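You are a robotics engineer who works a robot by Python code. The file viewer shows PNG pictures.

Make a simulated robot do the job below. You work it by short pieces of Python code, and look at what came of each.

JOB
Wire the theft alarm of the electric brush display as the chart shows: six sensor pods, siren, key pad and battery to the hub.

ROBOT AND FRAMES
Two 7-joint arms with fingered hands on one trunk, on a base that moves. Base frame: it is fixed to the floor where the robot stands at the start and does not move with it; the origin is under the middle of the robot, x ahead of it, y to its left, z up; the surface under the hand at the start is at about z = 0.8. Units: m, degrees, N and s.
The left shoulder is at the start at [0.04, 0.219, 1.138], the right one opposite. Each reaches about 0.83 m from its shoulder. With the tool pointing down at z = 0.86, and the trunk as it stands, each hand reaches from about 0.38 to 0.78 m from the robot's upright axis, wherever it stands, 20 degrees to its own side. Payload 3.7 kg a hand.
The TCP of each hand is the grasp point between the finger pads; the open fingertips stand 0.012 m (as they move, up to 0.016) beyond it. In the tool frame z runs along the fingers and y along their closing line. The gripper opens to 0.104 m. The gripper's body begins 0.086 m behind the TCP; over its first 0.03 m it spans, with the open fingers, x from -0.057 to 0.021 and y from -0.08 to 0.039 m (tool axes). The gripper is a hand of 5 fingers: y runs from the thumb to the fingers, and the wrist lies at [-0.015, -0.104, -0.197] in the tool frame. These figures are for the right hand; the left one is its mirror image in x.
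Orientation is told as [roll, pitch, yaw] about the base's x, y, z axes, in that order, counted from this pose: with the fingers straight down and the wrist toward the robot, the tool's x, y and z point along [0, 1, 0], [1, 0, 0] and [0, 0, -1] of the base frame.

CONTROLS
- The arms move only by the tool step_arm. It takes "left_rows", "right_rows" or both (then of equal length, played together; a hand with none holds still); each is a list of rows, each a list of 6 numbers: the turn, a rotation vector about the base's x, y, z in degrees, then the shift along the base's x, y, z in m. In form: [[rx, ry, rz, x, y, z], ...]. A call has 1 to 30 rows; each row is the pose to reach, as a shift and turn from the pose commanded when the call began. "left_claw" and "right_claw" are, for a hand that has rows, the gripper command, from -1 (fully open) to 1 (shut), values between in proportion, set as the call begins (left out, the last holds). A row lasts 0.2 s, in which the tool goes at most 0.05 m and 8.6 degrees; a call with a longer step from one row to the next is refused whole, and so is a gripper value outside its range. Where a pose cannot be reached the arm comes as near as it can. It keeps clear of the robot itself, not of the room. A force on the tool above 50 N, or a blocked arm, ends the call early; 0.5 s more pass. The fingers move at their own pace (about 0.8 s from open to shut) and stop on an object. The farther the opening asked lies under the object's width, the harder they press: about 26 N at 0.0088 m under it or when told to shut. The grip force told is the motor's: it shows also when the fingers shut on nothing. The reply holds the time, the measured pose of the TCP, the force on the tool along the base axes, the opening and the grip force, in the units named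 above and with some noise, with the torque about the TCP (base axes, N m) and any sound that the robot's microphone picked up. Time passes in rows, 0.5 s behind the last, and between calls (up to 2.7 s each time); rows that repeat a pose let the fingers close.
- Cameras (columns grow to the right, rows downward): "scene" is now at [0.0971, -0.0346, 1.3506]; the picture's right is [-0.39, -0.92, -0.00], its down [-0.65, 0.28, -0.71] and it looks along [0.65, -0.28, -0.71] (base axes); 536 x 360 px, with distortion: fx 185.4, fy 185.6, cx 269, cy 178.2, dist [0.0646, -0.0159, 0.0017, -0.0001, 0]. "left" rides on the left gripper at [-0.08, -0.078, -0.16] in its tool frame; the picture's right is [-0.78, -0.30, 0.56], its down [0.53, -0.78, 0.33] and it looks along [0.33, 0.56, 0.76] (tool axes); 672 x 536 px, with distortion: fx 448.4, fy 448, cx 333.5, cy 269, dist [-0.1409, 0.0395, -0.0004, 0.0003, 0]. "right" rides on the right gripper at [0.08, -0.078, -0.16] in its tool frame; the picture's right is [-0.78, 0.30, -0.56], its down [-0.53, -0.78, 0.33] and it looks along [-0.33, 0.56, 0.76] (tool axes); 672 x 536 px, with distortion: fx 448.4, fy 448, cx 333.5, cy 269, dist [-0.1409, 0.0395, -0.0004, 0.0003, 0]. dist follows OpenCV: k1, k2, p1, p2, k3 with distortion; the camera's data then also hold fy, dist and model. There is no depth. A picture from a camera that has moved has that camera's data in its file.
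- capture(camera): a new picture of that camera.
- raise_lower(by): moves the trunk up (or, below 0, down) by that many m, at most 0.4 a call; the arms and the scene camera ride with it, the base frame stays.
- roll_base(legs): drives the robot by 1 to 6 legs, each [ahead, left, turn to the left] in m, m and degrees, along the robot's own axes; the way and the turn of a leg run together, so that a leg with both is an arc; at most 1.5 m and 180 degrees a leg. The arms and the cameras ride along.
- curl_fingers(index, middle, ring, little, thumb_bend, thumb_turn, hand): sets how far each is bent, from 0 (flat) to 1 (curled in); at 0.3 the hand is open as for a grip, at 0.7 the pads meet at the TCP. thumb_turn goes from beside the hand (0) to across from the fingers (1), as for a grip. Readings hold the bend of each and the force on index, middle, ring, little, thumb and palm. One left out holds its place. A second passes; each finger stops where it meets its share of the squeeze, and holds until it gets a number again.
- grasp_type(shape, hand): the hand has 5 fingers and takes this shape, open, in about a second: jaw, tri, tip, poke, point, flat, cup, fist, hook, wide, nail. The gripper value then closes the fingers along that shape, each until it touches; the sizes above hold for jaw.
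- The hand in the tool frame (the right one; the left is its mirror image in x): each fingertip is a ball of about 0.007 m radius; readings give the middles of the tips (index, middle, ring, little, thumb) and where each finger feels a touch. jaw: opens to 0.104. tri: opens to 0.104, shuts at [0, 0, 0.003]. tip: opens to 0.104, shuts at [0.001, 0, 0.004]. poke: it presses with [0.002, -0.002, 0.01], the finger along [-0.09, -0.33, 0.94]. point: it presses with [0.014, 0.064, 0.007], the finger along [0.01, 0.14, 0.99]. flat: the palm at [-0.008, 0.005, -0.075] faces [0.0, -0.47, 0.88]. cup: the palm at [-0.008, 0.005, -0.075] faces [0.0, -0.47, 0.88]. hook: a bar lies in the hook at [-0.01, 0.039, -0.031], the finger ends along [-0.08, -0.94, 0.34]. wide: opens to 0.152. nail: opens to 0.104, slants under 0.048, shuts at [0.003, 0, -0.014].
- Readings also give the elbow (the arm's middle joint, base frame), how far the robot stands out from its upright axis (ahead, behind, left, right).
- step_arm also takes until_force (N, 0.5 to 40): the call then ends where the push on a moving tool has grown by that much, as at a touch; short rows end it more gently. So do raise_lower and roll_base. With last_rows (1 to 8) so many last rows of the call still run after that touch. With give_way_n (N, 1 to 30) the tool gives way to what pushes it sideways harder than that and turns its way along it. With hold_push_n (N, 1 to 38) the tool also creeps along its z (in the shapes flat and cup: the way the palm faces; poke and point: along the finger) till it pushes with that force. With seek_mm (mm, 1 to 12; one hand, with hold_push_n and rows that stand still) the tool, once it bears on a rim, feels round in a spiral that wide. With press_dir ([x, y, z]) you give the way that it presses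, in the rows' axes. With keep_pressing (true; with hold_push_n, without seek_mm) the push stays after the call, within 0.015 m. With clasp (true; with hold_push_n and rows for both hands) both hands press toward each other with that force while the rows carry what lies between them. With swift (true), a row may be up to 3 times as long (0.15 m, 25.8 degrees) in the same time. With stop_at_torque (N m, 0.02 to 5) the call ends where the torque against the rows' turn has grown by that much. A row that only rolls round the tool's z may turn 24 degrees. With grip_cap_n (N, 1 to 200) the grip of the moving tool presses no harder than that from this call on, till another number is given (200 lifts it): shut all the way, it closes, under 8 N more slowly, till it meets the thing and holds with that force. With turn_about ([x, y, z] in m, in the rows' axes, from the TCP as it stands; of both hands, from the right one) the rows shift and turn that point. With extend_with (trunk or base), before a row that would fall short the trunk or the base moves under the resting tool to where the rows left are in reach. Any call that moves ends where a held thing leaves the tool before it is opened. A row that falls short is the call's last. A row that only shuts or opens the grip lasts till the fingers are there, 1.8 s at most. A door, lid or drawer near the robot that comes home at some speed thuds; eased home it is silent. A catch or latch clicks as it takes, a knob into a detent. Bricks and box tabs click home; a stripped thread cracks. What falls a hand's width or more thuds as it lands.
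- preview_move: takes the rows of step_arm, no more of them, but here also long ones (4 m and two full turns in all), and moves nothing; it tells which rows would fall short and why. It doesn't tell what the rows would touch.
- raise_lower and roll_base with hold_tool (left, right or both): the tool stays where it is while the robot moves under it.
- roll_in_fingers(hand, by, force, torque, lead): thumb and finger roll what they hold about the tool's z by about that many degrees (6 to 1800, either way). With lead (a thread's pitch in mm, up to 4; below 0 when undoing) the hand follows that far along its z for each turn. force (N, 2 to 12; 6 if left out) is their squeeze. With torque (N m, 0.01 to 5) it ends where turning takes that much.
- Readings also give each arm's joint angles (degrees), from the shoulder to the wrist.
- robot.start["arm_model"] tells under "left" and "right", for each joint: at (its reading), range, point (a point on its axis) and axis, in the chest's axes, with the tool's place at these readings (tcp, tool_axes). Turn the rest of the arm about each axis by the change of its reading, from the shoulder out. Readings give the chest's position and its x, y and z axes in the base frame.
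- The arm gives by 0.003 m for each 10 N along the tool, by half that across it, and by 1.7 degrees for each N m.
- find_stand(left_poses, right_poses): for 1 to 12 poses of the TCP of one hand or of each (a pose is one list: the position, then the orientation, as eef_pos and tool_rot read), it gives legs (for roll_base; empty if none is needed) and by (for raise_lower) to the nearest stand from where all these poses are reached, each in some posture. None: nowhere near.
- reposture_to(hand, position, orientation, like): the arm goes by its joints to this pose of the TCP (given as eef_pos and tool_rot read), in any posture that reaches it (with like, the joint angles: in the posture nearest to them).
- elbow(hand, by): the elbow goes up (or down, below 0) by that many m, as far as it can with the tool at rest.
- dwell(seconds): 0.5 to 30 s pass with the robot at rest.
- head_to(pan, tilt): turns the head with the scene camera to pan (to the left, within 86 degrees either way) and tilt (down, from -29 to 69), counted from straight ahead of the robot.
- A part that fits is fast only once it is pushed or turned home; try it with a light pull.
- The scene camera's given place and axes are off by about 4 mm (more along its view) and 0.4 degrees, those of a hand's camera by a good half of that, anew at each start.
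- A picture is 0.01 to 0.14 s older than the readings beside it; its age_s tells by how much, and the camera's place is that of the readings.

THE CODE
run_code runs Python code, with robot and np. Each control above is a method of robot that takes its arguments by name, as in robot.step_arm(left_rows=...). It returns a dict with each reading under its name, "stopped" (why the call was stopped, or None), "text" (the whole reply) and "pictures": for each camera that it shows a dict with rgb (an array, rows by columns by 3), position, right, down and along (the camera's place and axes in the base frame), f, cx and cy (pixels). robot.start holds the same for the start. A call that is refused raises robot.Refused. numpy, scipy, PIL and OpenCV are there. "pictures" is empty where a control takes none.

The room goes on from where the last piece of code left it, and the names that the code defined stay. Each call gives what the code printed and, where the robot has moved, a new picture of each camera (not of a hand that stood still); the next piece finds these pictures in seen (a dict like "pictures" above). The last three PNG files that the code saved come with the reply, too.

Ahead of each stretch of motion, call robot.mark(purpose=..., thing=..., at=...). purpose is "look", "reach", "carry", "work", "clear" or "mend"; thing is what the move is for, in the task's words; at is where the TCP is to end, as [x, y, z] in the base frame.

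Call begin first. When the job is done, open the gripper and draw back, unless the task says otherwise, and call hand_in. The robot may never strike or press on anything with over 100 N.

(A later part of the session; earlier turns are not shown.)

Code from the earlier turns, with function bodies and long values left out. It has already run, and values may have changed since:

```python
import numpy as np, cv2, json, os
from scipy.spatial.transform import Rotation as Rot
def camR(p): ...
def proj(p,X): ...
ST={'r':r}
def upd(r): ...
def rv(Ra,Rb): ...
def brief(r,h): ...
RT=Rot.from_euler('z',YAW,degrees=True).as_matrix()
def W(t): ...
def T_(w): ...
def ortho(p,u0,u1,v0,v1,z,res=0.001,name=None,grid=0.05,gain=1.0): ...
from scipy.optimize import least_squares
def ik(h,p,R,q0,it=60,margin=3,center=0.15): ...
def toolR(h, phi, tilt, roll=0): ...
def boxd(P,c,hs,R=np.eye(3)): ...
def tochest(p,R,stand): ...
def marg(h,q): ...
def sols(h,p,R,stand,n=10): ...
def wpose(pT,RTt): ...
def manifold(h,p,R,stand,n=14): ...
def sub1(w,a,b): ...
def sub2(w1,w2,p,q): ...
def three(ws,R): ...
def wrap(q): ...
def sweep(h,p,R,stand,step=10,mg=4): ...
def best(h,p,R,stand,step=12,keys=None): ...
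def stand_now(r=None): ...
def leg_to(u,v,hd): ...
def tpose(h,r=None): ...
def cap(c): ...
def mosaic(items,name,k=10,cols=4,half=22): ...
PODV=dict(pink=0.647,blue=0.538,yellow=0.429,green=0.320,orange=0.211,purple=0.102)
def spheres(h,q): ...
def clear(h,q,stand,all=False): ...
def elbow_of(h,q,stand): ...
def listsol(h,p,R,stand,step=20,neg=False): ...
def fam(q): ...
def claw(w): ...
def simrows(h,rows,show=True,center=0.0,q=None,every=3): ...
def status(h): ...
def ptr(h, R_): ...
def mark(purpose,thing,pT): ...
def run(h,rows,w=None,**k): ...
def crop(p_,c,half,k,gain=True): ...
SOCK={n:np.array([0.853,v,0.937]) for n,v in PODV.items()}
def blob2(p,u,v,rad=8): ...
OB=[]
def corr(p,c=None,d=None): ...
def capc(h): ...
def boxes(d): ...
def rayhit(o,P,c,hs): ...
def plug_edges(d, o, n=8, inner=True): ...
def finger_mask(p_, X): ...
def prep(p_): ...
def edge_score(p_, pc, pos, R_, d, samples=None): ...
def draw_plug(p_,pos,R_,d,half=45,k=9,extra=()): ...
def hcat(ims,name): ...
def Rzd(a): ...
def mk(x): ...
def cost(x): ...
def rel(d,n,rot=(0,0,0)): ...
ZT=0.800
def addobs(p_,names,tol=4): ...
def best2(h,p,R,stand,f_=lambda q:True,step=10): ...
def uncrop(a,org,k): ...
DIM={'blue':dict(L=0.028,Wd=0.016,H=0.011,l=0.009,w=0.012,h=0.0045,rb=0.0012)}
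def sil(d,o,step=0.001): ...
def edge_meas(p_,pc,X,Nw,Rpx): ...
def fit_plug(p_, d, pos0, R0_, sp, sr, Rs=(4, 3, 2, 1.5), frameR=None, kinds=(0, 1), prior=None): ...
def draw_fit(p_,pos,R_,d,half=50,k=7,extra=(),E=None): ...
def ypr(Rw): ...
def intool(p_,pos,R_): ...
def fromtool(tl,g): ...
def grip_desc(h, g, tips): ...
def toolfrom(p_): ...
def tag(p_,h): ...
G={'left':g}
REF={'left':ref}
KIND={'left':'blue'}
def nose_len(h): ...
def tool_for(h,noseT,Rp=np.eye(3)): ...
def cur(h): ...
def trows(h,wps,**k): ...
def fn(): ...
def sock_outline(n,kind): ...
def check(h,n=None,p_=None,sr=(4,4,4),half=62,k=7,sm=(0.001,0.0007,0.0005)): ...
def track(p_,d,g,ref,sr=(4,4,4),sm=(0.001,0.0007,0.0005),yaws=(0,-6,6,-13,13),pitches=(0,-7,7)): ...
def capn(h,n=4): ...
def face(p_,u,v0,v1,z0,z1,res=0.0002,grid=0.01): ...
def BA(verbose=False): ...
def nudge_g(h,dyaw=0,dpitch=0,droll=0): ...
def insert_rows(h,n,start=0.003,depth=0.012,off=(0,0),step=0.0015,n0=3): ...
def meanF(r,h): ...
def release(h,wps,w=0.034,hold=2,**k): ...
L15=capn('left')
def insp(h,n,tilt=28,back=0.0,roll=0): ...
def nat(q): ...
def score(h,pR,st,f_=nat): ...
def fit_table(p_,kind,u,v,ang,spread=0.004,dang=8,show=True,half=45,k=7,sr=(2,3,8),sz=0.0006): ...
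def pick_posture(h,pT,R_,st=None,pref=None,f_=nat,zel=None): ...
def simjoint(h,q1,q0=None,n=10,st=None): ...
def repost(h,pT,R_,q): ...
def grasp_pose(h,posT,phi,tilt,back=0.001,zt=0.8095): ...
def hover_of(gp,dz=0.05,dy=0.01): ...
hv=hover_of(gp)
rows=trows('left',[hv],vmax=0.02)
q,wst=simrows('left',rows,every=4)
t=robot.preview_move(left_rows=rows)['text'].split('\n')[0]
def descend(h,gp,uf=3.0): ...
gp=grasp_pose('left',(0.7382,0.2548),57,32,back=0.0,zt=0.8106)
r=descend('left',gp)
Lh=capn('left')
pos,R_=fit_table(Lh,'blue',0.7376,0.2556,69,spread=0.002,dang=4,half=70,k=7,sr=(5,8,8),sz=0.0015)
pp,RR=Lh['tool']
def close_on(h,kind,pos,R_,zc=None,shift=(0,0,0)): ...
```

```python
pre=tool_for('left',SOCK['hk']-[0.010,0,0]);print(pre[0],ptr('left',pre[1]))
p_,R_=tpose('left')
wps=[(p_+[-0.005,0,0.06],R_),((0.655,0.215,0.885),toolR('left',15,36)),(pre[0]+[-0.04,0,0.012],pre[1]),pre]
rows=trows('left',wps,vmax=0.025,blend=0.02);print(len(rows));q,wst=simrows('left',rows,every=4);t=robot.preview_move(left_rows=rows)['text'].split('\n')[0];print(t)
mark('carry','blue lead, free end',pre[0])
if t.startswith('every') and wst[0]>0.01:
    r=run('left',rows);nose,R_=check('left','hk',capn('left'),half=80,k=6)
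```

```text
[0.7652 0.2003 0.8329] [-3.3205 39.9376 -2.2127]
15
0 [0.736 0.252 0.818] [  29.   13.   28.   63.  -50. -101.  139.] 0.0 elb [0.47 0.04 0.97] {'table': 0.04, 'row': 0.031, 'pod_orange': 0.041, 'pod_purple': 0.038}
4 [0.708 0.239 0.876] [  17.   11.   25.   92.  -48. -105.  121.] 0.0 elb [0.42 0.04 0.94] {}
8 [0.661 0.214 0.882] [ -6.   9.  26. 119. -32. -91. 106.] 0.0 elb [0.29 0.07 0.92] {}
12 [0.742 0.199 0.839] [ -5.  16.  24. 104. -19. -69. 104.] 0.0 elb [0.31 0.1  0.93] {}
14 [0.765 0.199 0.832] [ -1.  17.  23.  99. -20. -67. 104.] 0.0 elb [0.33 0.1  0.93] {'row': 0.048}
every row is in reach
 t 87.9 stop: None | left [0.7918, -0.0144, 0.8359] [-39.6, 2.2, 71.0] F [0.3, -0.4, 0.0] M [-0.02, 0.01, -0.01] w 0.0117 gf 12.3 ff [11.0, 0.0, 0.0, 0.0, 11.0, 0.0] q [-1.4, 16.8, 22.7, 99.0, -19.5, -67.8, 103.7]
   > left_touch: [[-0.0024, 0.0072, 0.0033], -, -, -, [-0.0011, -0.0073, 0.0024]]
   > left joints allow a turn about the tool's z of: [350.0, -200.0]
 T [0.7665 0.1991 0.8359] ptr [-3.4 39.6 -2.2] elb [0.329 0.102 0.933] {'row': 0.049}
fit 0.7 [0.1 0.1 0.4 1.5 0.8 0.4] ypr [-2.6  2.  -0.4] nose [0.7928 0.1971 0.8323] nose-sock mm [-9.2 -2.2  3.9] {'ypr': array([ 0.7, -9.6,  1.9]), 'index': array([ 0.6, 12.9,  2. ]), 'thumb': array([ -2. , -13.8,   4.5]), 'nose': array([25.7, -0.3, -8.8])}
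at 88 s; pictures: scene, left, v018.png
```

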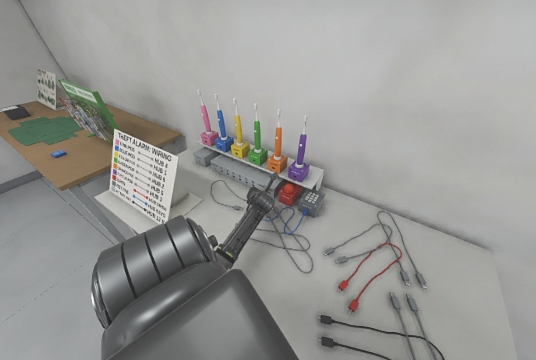

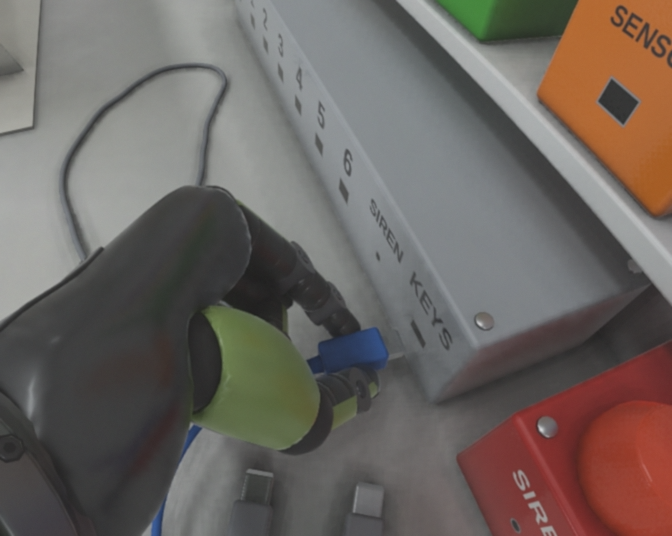

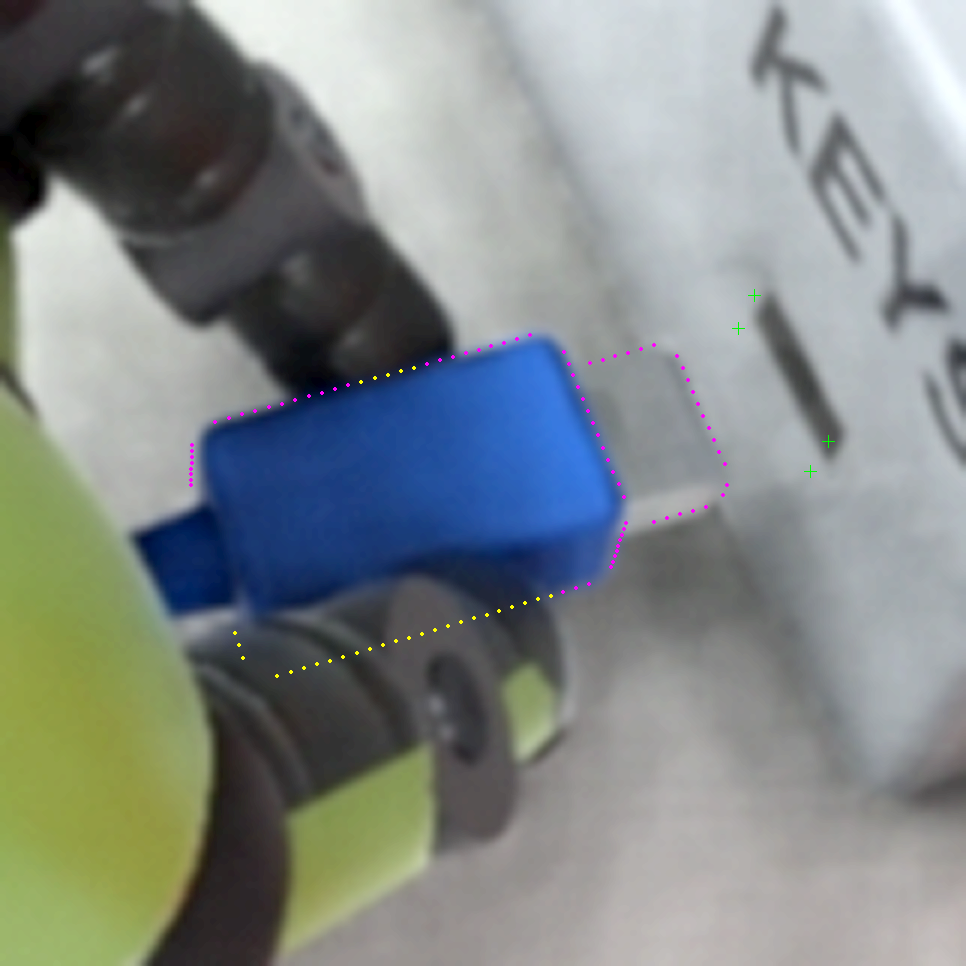

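```python
SK={n:'grey' for n in list(PODV)+['h1','h2','h3','h4','h5','h6']};SK.update(hk='blue',keys='blue',hs='red',siren='red',h12='black',bat='black')
SD={'blue':(0.013,0.0053),'grey':(0.013,0.009),'red':(0.0042,0.0042),'black':(0.006,0.006)}
PLUGGED={'keys'}
HM=np.zeros((536,672),'u1');cv2.fillPoly(HM,[np.array([(0,315),(95,245),(175,178),(230,180),(300,228),(362,312),(410,320),(412,365),(395,430),(300,482),(185,440),(150,536),(0,536)])],1)
def find_sock(p_,n,pc=None,R=0.005):
    pc=pc or corr(p_);a0=proj(pc,W(SOCK[n]))[0]
    if not(12<a0[0]<660 and 12<a0[1]<524) or (W(SOCK[n])-pc['position'])@pc['along']<0.05:return None
    x=int(a0[0]) if p_['hand']=='left' else 671-int(a0[0])
    if HM[int(a0[1]),x]:return None
    o=T_(pc['position'])-SOCK[n]
    if -o[0]/np.linalg.norm(o)<0.13:return None
    res=0.00025;w,h=SD[SK[n]];ext=0.0085+R+0.002;t=np.arange(-ext,ext+1e-9,res);V,Z=np.meshgrid(t,t)
    a=proj(pc,(SOCK[n]+np.stack([0*V,V,Z],-1).reshape(-1,3))@RT.T).astype('f4')
    g=cv2.remap(p_['rgb'].astype('f4').max(2),a[:,0].reshape(V.shape),a[:,1].reshape(V.shape),cv2.INTER_CUBIC,borderMode=cv2.BORDER_REPLICATE)
    tt=np.arange(-0.0085,0.0085+1e-9,res);A,B=np.meshgrid(tt,tt)
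    dd=np.hypot(A,B)-w/2 if SK[n] in('red','black') else np.maximum(np.abs(A)-w/2,np.abs(B)-h/2)
    ins=(dd<0).astype('f4');ring=((dd>0)&(dd<0.002)).astype('f4');K=ring/ring.sum()-ins/ins.sum()
    c=cv2.filter2D(g,-1,K,borderType=cv2.BORDER_REPLICATE);c=cv2.GaussianBlur(c,(0,0),1.5);m=(np.abs(V)<=R)&(np.abs(Z)<=R);iy,ix=np.unravel_index(np.where(m,c,-1e9).argmax(),c.shape)
    if max(abs(t[iy]),abs(t[ix]))>R-0.0005 or c[iy,ix]<7:return None
    ww=np.clip(c-0.8*c[iy,ix],0,None)*(np.hypot(V-t[ix],Z-t[iy])<0.004);dv,dz=(ww*V).sum()/ww.sum(),(ww*Z).sum()/ww.sum()
    return proj(pc,W(SOCK[n]+[0,dv,dz]))[0],c[iy,ix],(dv,dz)
def localize(p_,add=False,skip=(),verbose=True):
    raw=p_.get('raw') or {k:np.array(p_[k]) for k in('position','right','down','along')};p_.update(raw);p_['raw']=raw
    pc=corr(p_);ob={n:find_sock(p_,n,pc) for n in SK if n not in PLUGGED and n not in skip};ob={n:a for n,a in ob.items() if a}
    if not ob:print('no sockets seen');p_['tool']=toolfrom(p_);return p_
    X=np.array([W(SOCK[n]) for n in ob]);uv=np.array([a[0] for a in ob.values()])
    res=lambda d:np.r_[((proj(corr(p_,None,d),X)-uv)/0.4).ravel(),d[:3]/0.0008,d[3:]/0.0015]
    d=least_squares(res,np.zeros(6),x_scale=1e-3,loss='soft_l1',f_scale=1.5).x;e=np.linalg.norm(proj(corr(p_,None,d),X)-uv,axis=1)
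    if verbose:print('loc',(T_(d[:3])*1000).round(1),np.degrees(d[3:]).round(2),{n:round(float(a),1) for n,a in zip(ob,e)})
    if add:
        q=dict(p_);q.update(raw)
        for n,a,b in zip(ob,uv,e):
            if b<1.5:OB.append((q,n,a))
    R2=Rot.from_rotvec(d[3:]).as_matrix()@camR(p_);p_.update(position=raw['position']+d[:3],right=R2[:,0],down=R2[:,1],along=R2[:,2]);p_['tool']=toolfrom(p_);return p_
Lq=localize(ST['pic'],add=True);localize(L15,add=True);BA()
Lq=localize(Lq);nose,R_=check('left','hk',Lq,half=80,k=6)
```

```text
loc [-0.7  0.2 -1.3] [-0.01  0.08 -0.05] {'orange': 0.2, 'h1': 0.1, 'h2': 0.1, 'h3': 0.0, 'h4': 0.5, 'h5': 0.1, 'h6': 0.2, 'hk': 0.3, 'hs': 0.4}
loc [-0.5 -0.2 -0.4] [-0.03  0.03 -0.04] {'blue': 0.2, 'yellow': 0.2, 'green': 0.2, 'orange': 0.1, 'purple': 0.1, 'h1': 0.1, 'h2': 0.3, 'h3': 0.1, 'h4': 0.4, 'h5': 0.2, 'h6': 0.3, 'hk': 0.1, 'hs': 0.2, 'siren': 0.4, 'h12': 0.1}
left [-0.2  0.4  3. ] [ 0.02 -0.15  0.  ] sd [0.4 0.4 0.8] [0.05 0.05 0.06]
right [-0.1  1.   1.9] [-0.18  0.01 -0.05] sd [1.8 1.9 3.2] [0.17 0.16 0.18]
cost 25.6 uh,zh,up,zp,slope [ 0.8018  0.8285  0.8568  0.9355 -0.0037] [0.0004 0.0005 0.0004 0.0006 0.0011]
{'Tc': 0.8867, 'blue': 0.5425, 'green': 0.3228, 'h1': 0.5034, 'h12': 0.5524, 'h2': 0.4613, 'h3': 0.4195, 'h4': 0.3775, 'h5': 0.3355, 'h6': 0.2936, 'hk': 0.1996, 'hs': 0.2455, 'keys': 0.0076, 'orange': 0.2128, 'pink': 0.6523, 'purple': 0.1028, 'siren': 0.1126, 'yellow': 0.4326} [0.8031 0.0076 0.8284] [0.8025 0.1126 0.8285]
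loc [-0.3  0.2 -0.8] [ 0.01  0.03 -0.02] {'orange': 0.1, 'h1': 0.1, 'h2': 0.1, 'h3': 0.0, 'h4': 0.2, 'h5': 0.0, 'h6': 0.1, 'hk': 0.1, 'hs': 0.1}
fit 0.68 [0.2 0.2 0.4 1.6 0.8 0.4] ypr [-2.5  1.4  0.1] nose [0.7921 0.1974 0.8313] nose-sock mm [-10.3  -2.2   2.8] {'ypr': array([  0.8, -10.2,   2.5]), 'index': array([ 0.9, 12.9,  1.9]), 'thumb': array([ -1.8, -13.8,   4.6]), 'nose': array([25.3, -0.2, -8.9])}
at 88 s; pictures: v019.png
```

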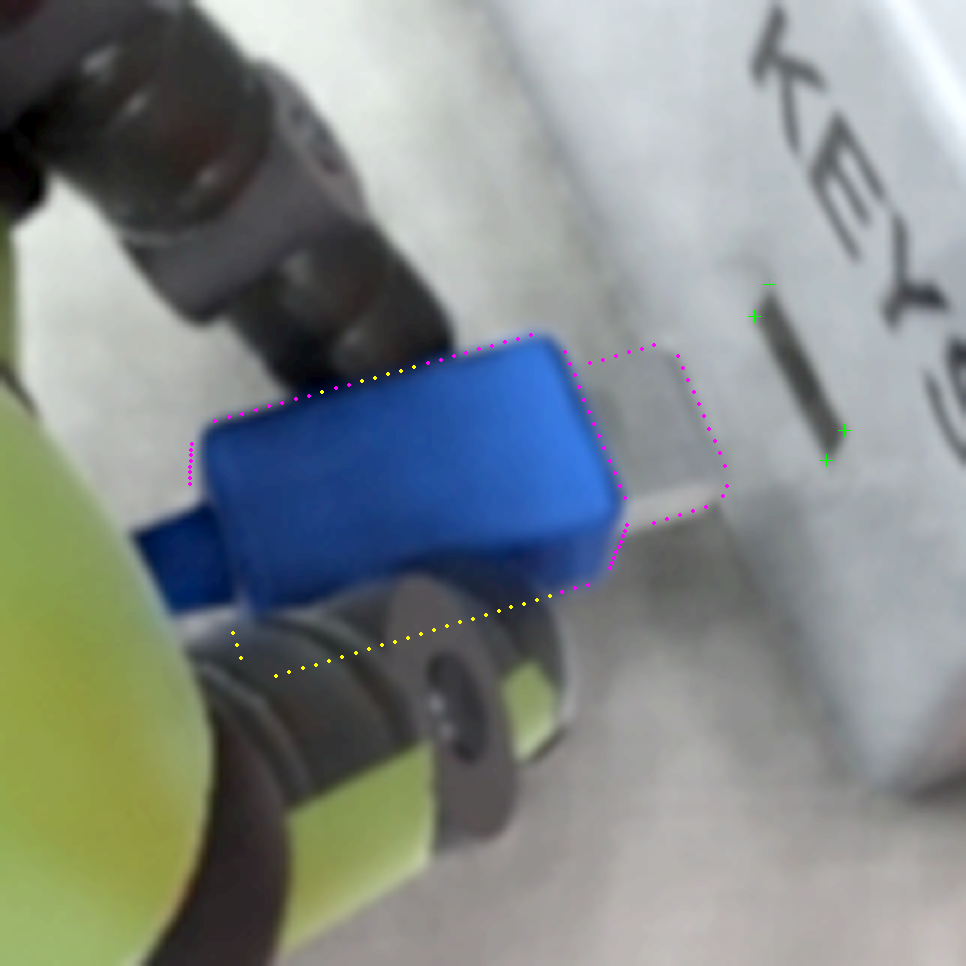

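```python
def insert_rows(h,n,start=0.003,depth=0.012,off=(0,0),step=0.0015,n0=3):
    p0,R0_=ST['pic']['tool'];pa,Ra=tool_for(h,SOCK[n]+[-start,off[0],off[1]]);w=rv(R0_,RT@Ra);da=W(pa)-p0
    n0=max(n0,int(np.ceil(np.linalg.norm(da)/0.005)),int(np.ceil(np.linalg.norm(w)/4)))
    rows=[[*(w*i/n0),*(da*i/n0)] for i in range(1,n0+1)];m=int(np.ceil((start+depth)/step))
    rows+=[[*w,*(da+W(((start+depth)*i/m,0,0)))] for i in range(1,m+1)]
    return [[float(a) for a in r_] for r_ in rows]
mark('work','blue lead into HUB KEYS',tool_for('left',SOCK['hk']+[0.009,0,0])[0])
r=run('left',insert_rows('left','hk',off=(0,-0.0003)),until_force=5)
print('F table',T_(r['left_force']))
nose,R_=check('left','hk',localize(capn('left'),skip=['hk']),half=75,k=6)
```

```text
t 90.4 stop: stopped in row 10 (left hand): the force on the tool changed by as much as was asked; the commanded pose now lies on the row's line, as far along as the tool got | left [0.8015, -0.0154, 0.8325] [-38.4, 2.2, 73.6] F [-3.4, 0.4, 0.0] M [-0.02, -0.05, 0.0] w 0.0112 gf 22.1 ff [19.0, 0.1, 0.0, 0.1, 19.3, 0.0] q [2.5, 16.6, 22.1, 95.2, -22.0, -69.5, 104.6]
   > left_touch: [[-0.0005, 0.0076, 0.0037], -, -, -, [-0.0008, -0.0094, 0.0026]]
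   > left joints allow a turn about the tool's z of: [360.0, -200.0]
   > stopped in row 10 (left hand): the force on the tool changed by as much as was asked; the commanded pose now lies on the row's line, as far along as the tool got
 T [0.7761 0.2007 0.8325] ptr [-0.8 38.4 -2.2] elb [0.35  0.094 0.927] {'row': 0.036}
F table [-3.3823 -0.5291  0.    ]
loc [ 0.2 -0.2  1. ] [ 0.01 -0.02  0.01] {'orange': 0.1, 'h1': 0.4, 'h2': 0.1, 'h3': 0.3, 'h4': 0.3, 'h5': 0.3, 'h6': 0.0, 'hs': 0.0}
fit 0.78 [0.1 0.1 0.4 2.1 0.8 0.4] ypr [-0.   7.4 -1.3] nose [0.8028 0.2005 0.8293] nose-sock mm [0.5 0.9 0.8] {'ypr': array([ 0.4, -3. ,  1. ]), 'index': array([ 0.6, 10.7,  2.3]), 'thumb': array([  0.5, -12.6,   4. ]), 'nose': array([25. , -0.3, -7.1])}
at 90 s; pictures: scene, left, v020.png
```

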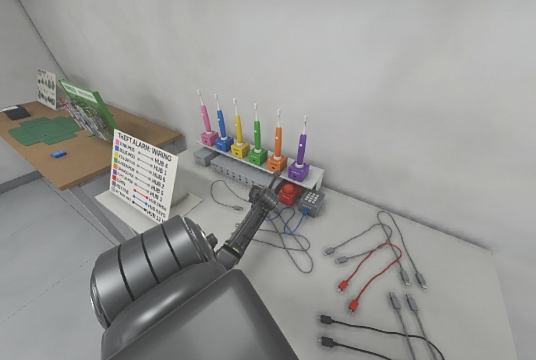

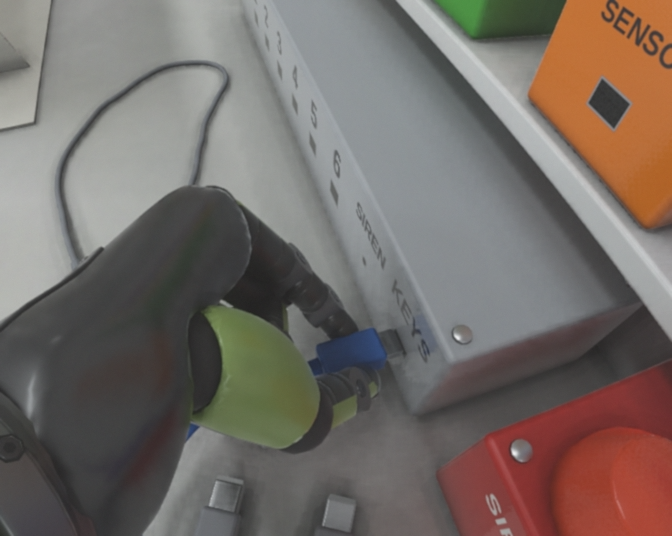

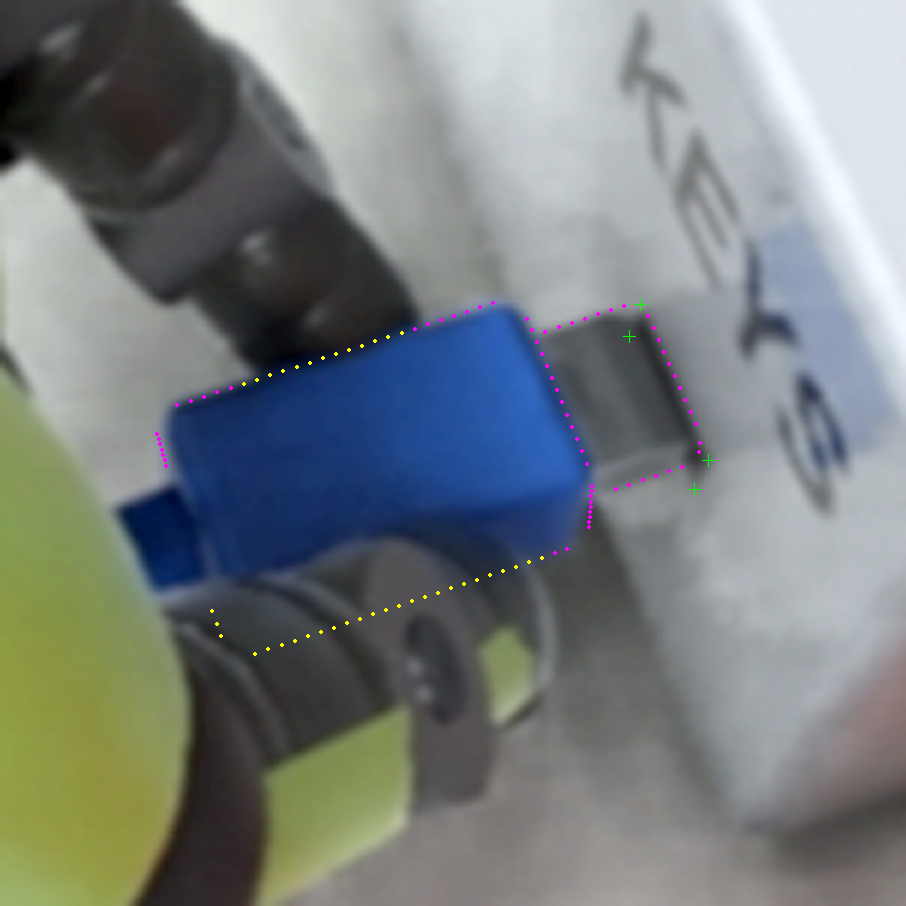

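```python
nudge_g('left',dpitch=-2.5)
rows=insert_rows('left','hk',start=0.0025,depth=0.012,off=(-0.0002,0),step=0.0012,n0=2)
print(np.round(rows[1],4))
r=run('left',rows,until_force=7)
print('F table',T_(r['left_force']))
nose,R_=check('left','hk',localize(capn('left'),skip=['hk']),half=75,k=6)
```

```text
[ 2.5714  4.3844  0.1573 -0.0028 -0.0005  0.0024]
 t 92.6 stop: stopped in row 9 (left hand): the force on the tool changed by as much as was asked; the commanded pose now lies on the row's line, as far along as the tool got | left [0.8033, -0.0159, 0.834] [-33.3, 1.2, 73.9] F [-2.4, 1.9, 0.5] M [0.04, 0.02, 0.02] w 0.0109 gf 25.7 ff [24.3, 0.1, 0.0, 0.1, 24.2, 0.0] q [5.3, 17.6, 21.0, 94.0, -22.0, -75.2, 100.8]
   > left_touch: [[-0.0009, 0.0078, 0.0037], -, -, -, [-0.0007, -0.0085, 0.0015]]
   > left joints allow a turn about the tool's z of: [360.0, -190.0]
   > stopped in row 9 (left hand): the force on the tool changed by as much as was asked; the commanded pose now lies on the row's line, as far along as the tool got
 T [0.778  0.2007 0.834 ] ptr [-0.5 33.3 -1.2] elb [0.368 0.094 0.934] {'row': 0.033}
F table [-2.8225  1.1846  0.5   ]
loc [0.9 0.7 0.1] [ 0.02 -0.03 -0.02] {'orange': 0.0, 'h6': 0.1, 'hs': 0.2}
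fit 0.74 [0.1 0.2 0.4 2.1 0.9 0.4] ypr [-0.8  3.7  1.6] nose [0.8028 0.1998 0.8296] nose-sock mm [0.4 0.1 1.2] {'ypr': array([-0.4, -1.7,  2.7]), 'index': array([ 0.9, 10.5,  1.7]), 'thumb': array([  0.9, -13.1,   5.1]), 'nose': array([24.7, -0.3, -6.3])}
at 93 s; pictures: scene, left, v021.png
```

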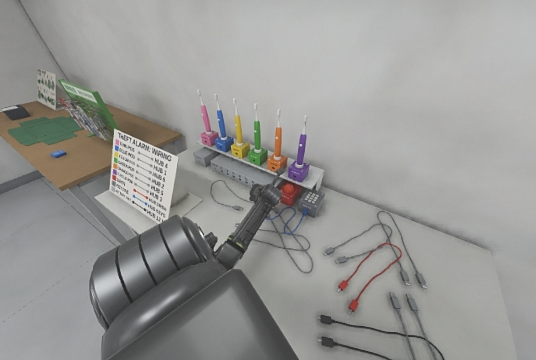

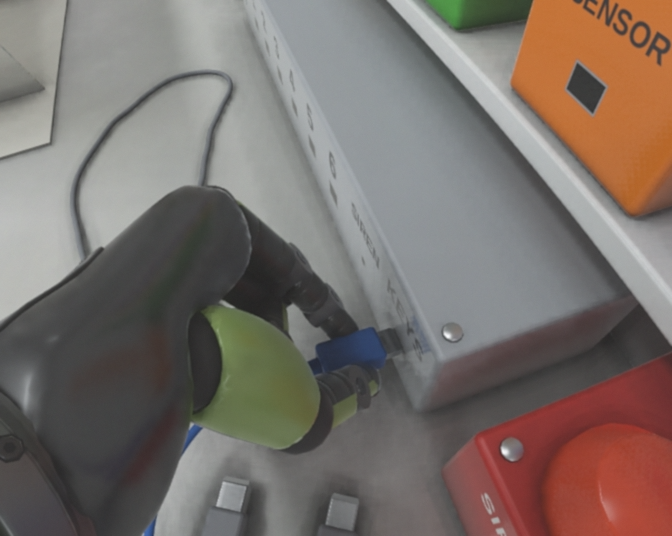

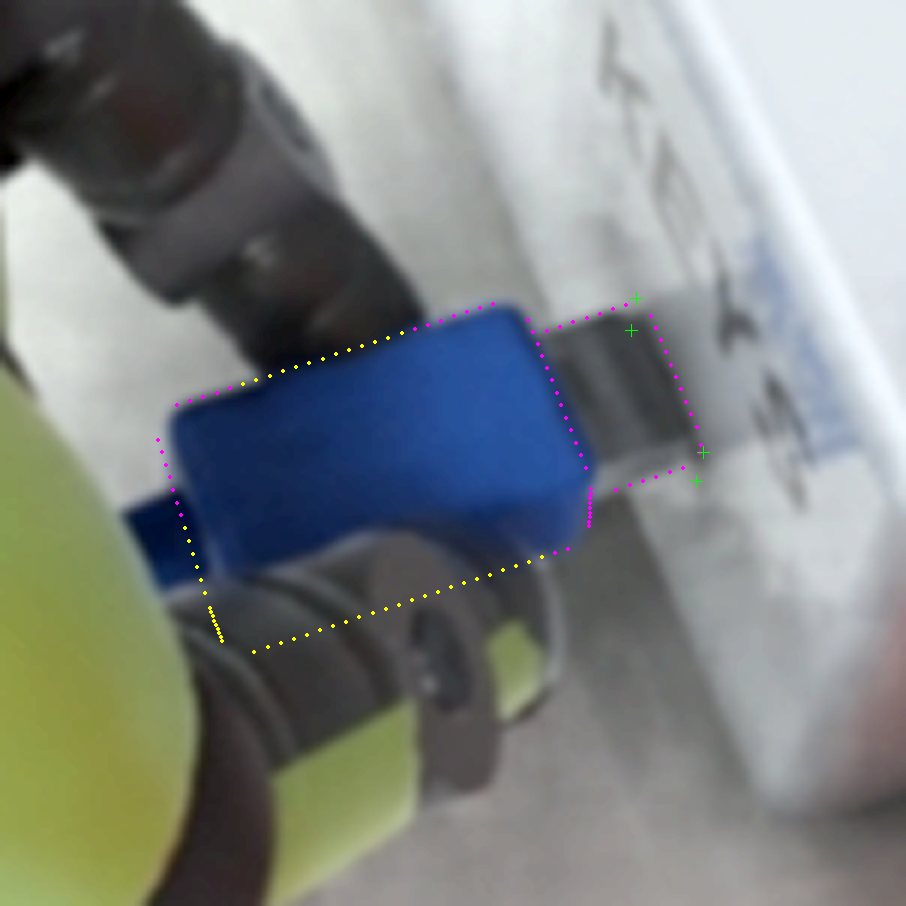

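```python
PD=[float(a) for a in W((1,0,0))]
r=run('left',[[0.]*6]*3,hold_push_n=12,seek_mm=3,press_dir=PD)
print('F table',meanF(r,'left'))
nose,R_=check('left','hk',localize(capn('left'),skip=['hk']),half=75,k=6)
```

```text
t 97.4 stop: stopped in row 3 (left hand): it sank and bears again, or is held from two sides; the commanded pose is now the measured one | left [0.8124, -0.0188, 0.8347] [-33.0, 1.1, 73.9] F [-5.2, 0.8, -0.2] M [-0.03, -0.03, -0.03] w 0.0107 gf 26.4 ff [24.6, 0.1, 0.1, 0.0, 24.9, 0.0] q [7.4, 17.9, 20.7, 91.8, -22.4, -75.2, 100.3]
   > left_mean force: [-5.76, 1.99, 0.57]
   > left_touch: [[-0.0009, 0.0081, 0.0035], -, -, -, [0.0, -0.0083, 0.0022]]
   > right_mean force: [-0.14, -0.01, -0.04]
   > left joints allow a turn about the tool's z of: [360.0, -180.0]
   > the left tool went since the first touch: [0.0084, -0.0027, 0.0003]
   > heard: snap
   > stopped in row 3 (left hand): it sank and bears again, or is held from two sides; the commanded pose is now the measured one
 T [0.7875 0.2004 0.8347] ptr [-0.5 33.  -1.1] elb [0.378 0.092 0.941] {'row': 0.023}
F table [-6.083   0.3677  0.57  ]
loc [0.3 0.6 0.3] [-0.   -0.03  0.  ] {'orange': 0.1, 'h6': 0.1, 'hs': 0.1}
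fit 0.59 [0.1 0.2 0.4 1.7 0.9 0.4] ypr [-2.2 -0.8  2.7] nose [0.8112 0.1992 0.8284] nose-sock mm [ 8.9 -0.4 -0. ] {'ypr': array([-1.8, -5.8,  3.6]), 'index': array([ 1.2, 10.3,  2.2]), 'thumb': array([ -0.4, -12.9,   5.1]), 'nose': array([23.8, -0.5, -8.4])}
at 97 s; pictures: scene, left, v022.png
```

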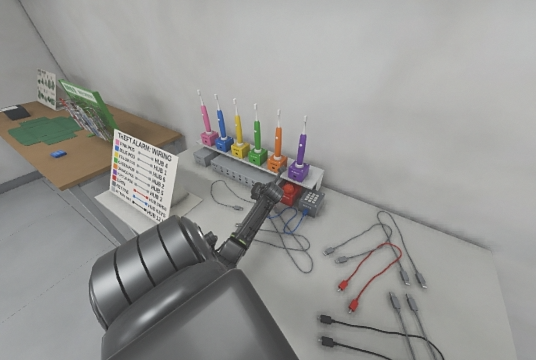

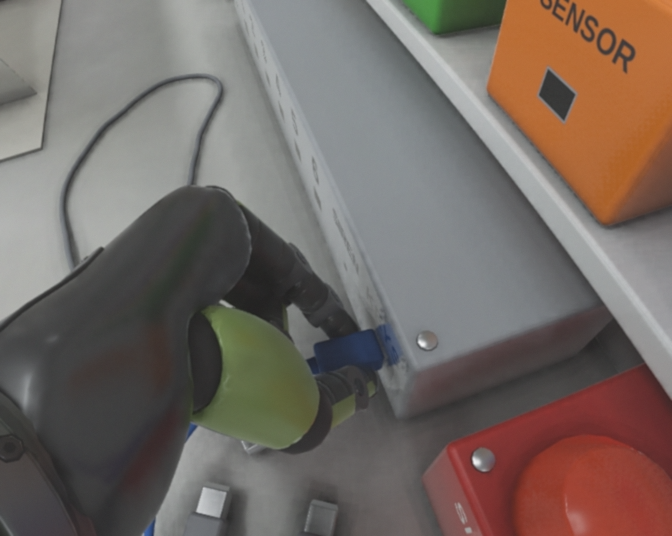

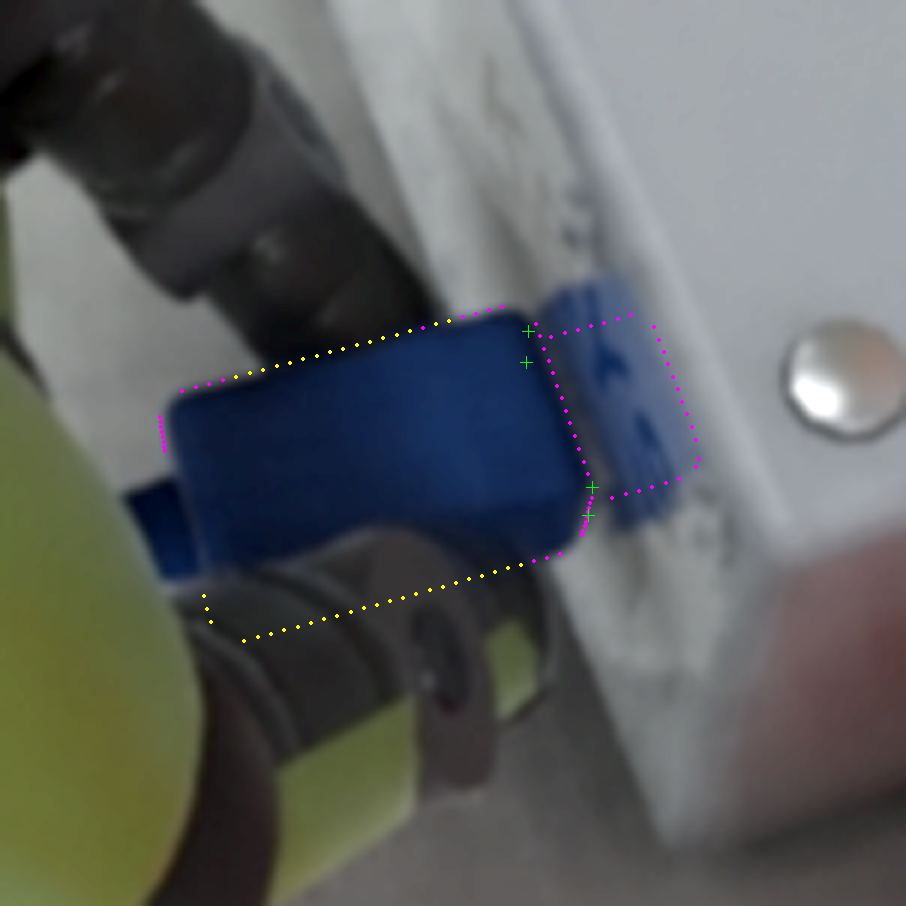

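```python
def pull(h,F=2.6,dmax=0.009):
    f0=meanF(ST['r'],h)[0];n=int(dmax/0.001)
    r=run(h,rel((-dmax,0,0),n),until_force=float(max(F-min(f0,0),1.5)));print('pull F',T_(r[h+'_force']));return r
r=pull('left')
nose,R_=check('left','hk',localize(capn('left'),skip=['hk']),half=75,k=6)
```

```text
t 99.5 stop: None | left [0.8078, -0.0203, 0.833] [-33.2, 1.0, 73.8] F [7.3, -3.0, -1.7] M [0.02, -0.07, -0.07] w 0.0105 gf 26.3 ff [22.0, 0.0, 0.0, 0.1, 23.6, 0.1] q [6.3, 17.4, 21.0, 93.2, -22.4, -75.0, 100.3]
   > left_touch: [[-0.0012, 0.0066, 0.0026], -, -, -, [-0.003, -0.0093, 0.003]]
   > left joints allow a turn about the tool's z of: [360.0, -180.0]
 T [0.7835 0.1977 0.833 ] ptr [-0.6 33.2 -1. ] elb [0.373 0.091 0.938] {'row': 0.023}
pull F [ 7.8378 -0.9264 -1.7   ]
loc [ 0.8  0.5 -0.6] [ 0.01 -0.02 -0.02] {'orange': 0.1, 'h5': 0.0, 'h6': 0.2, 'hs': 0.4}
fit 0.53 [0.1 0.2 0.4 1.6 1.3 0.6] ypr [0.2 8.4 4.4] nose [0.8111 0.1977 0.8333] nose-sock mm [ 8.8 -2.   4.9] {'ypr': array([0.7, 3.2, 5.6]), 'index': array([-1.2, 11.9,  1.1]), 'thumb': array([  1.3, -13.3,   4.6]), 'nose': array([26.9, -0.6, -3. ])}
at 100 s; pictures: scene, left, v023.png
```

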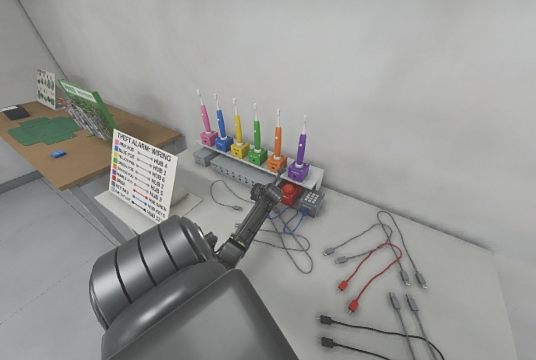

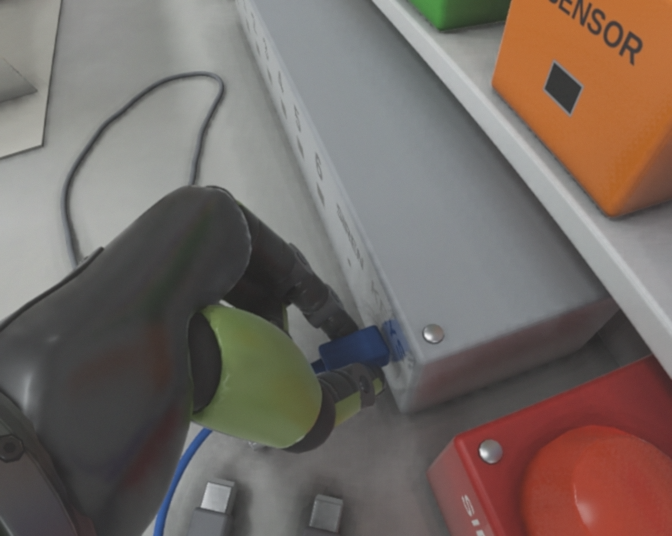

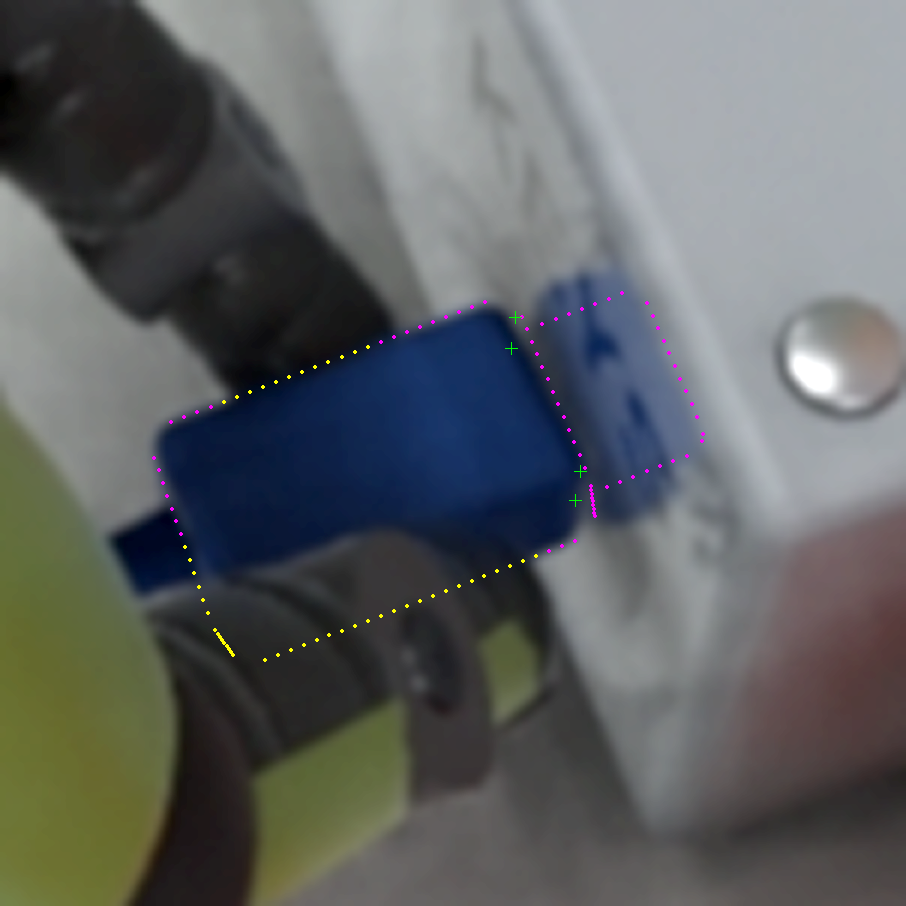

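```python
r=run('left',rel((0.010,0.001,0),7),until_force=11);print(T_(r['left_force']))
PLUGGED.add('hk')
nose,R_=check('left','hk',localize(capn('left')),half=75,k=6)
rows=release('left',[((0.70,0.16,0.95),toolR('left',-35,30))],vmax=0.035,blend=0.016)
mark('clear','blue lead',(0.70,0.16,0.95))
r=run('left',rows,w=0.030)
L16=localize(capn('left'),add=True);S11=cap('scene')
ortho(corr(L16),0.55,0.85,-0.05,0.55,0.806,0.0004,fn(),0.05)
```

```text
t 101.3 stop: None | left [0.811, -0.018, 0.836] [-32.9, 1.3, 74.0] F [-7.5, 0.0, 1.4] M [-0.02, 0.03, -0.03] w 0.0098 gf 26.1 ff [24.8, 0.1, 0.0, 0.1, 26.3, 0.0] q [7.7, 17.7, 20.9, 91.5, -22.5, -75.1, 100.1]
   > left_touch: [[-0.0009, 0.0068, 0.0036], -, -, -, [0.0001, -0.0092, 0.0026]]
   > left joints allow a turn about the tool's z of: [360.0, -180.0]
 T [0.786  0.2008 0.836 ] ptr [-0.4 32.9 -1.3] elb [0.382 0.091 0.936] {'row': 0.023}
[-7.2237 -2.0169  1.4   ]
loc [-0.1  0.2 -0.4] [-0.04  0.    0.01] {'orange': 0.1, 'h6': 0.3, 'hs': 0.1}
fit 0.57 [0.1 0.2 0.4 1.4 0.9 0.4] ypr [-1.3 -0.5  5.7] nose [0.8111 0.1993 0.8291] nose-sock mm [ 8.8 -0.3  0.7] {'ypr': array([-1. , -5.4,  6.7]), 'index': array([ 1.1, 11.7,  2.2]), 'thumb': array([  0.3, -12.9,   3.7]), 'nose': array([23.8, -0.9, -7.6])}
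sim [-11.  27.  33. 126.  14. -85.  69.] (0.022, 'row') 10
 t 106.2 stop: None | left [0.7201, -0.0341, 0.9494] [-30.0, 0.4, 39.6] F [0.0, 0.0, 0.0] M [-0.03, 0.02, 0.0] w 0.0315 gf 0.1 ff [0.1, 0.0, 0.0, 0.0, 0.0, 0.1] q [-11.3, 27.7, 33.3, 125.5, 14.5, -84.2, 69.6]
   > left joints allow a turn about the tool's z of: [60.0, -40.0]
 T [0.7027 0.1608 0.9494] ptr [-34.8  30.   -0.4] elb [0.305 0.171 0.959] {}
loc [0.3 1.  0.3] [0.01 0.   0.07] {'blue': 0.1, 'yellow': 0.1, 'green': 0.1, 'orange': 0.1, 'purple': 0.2, 'h1': 0.2, 'h2': 0.3, 'hs': 0.1, 'siren': 0.2, 'h12': 0.3}
at 106 s; pictures: scene, left, v024.png, v025.png
```

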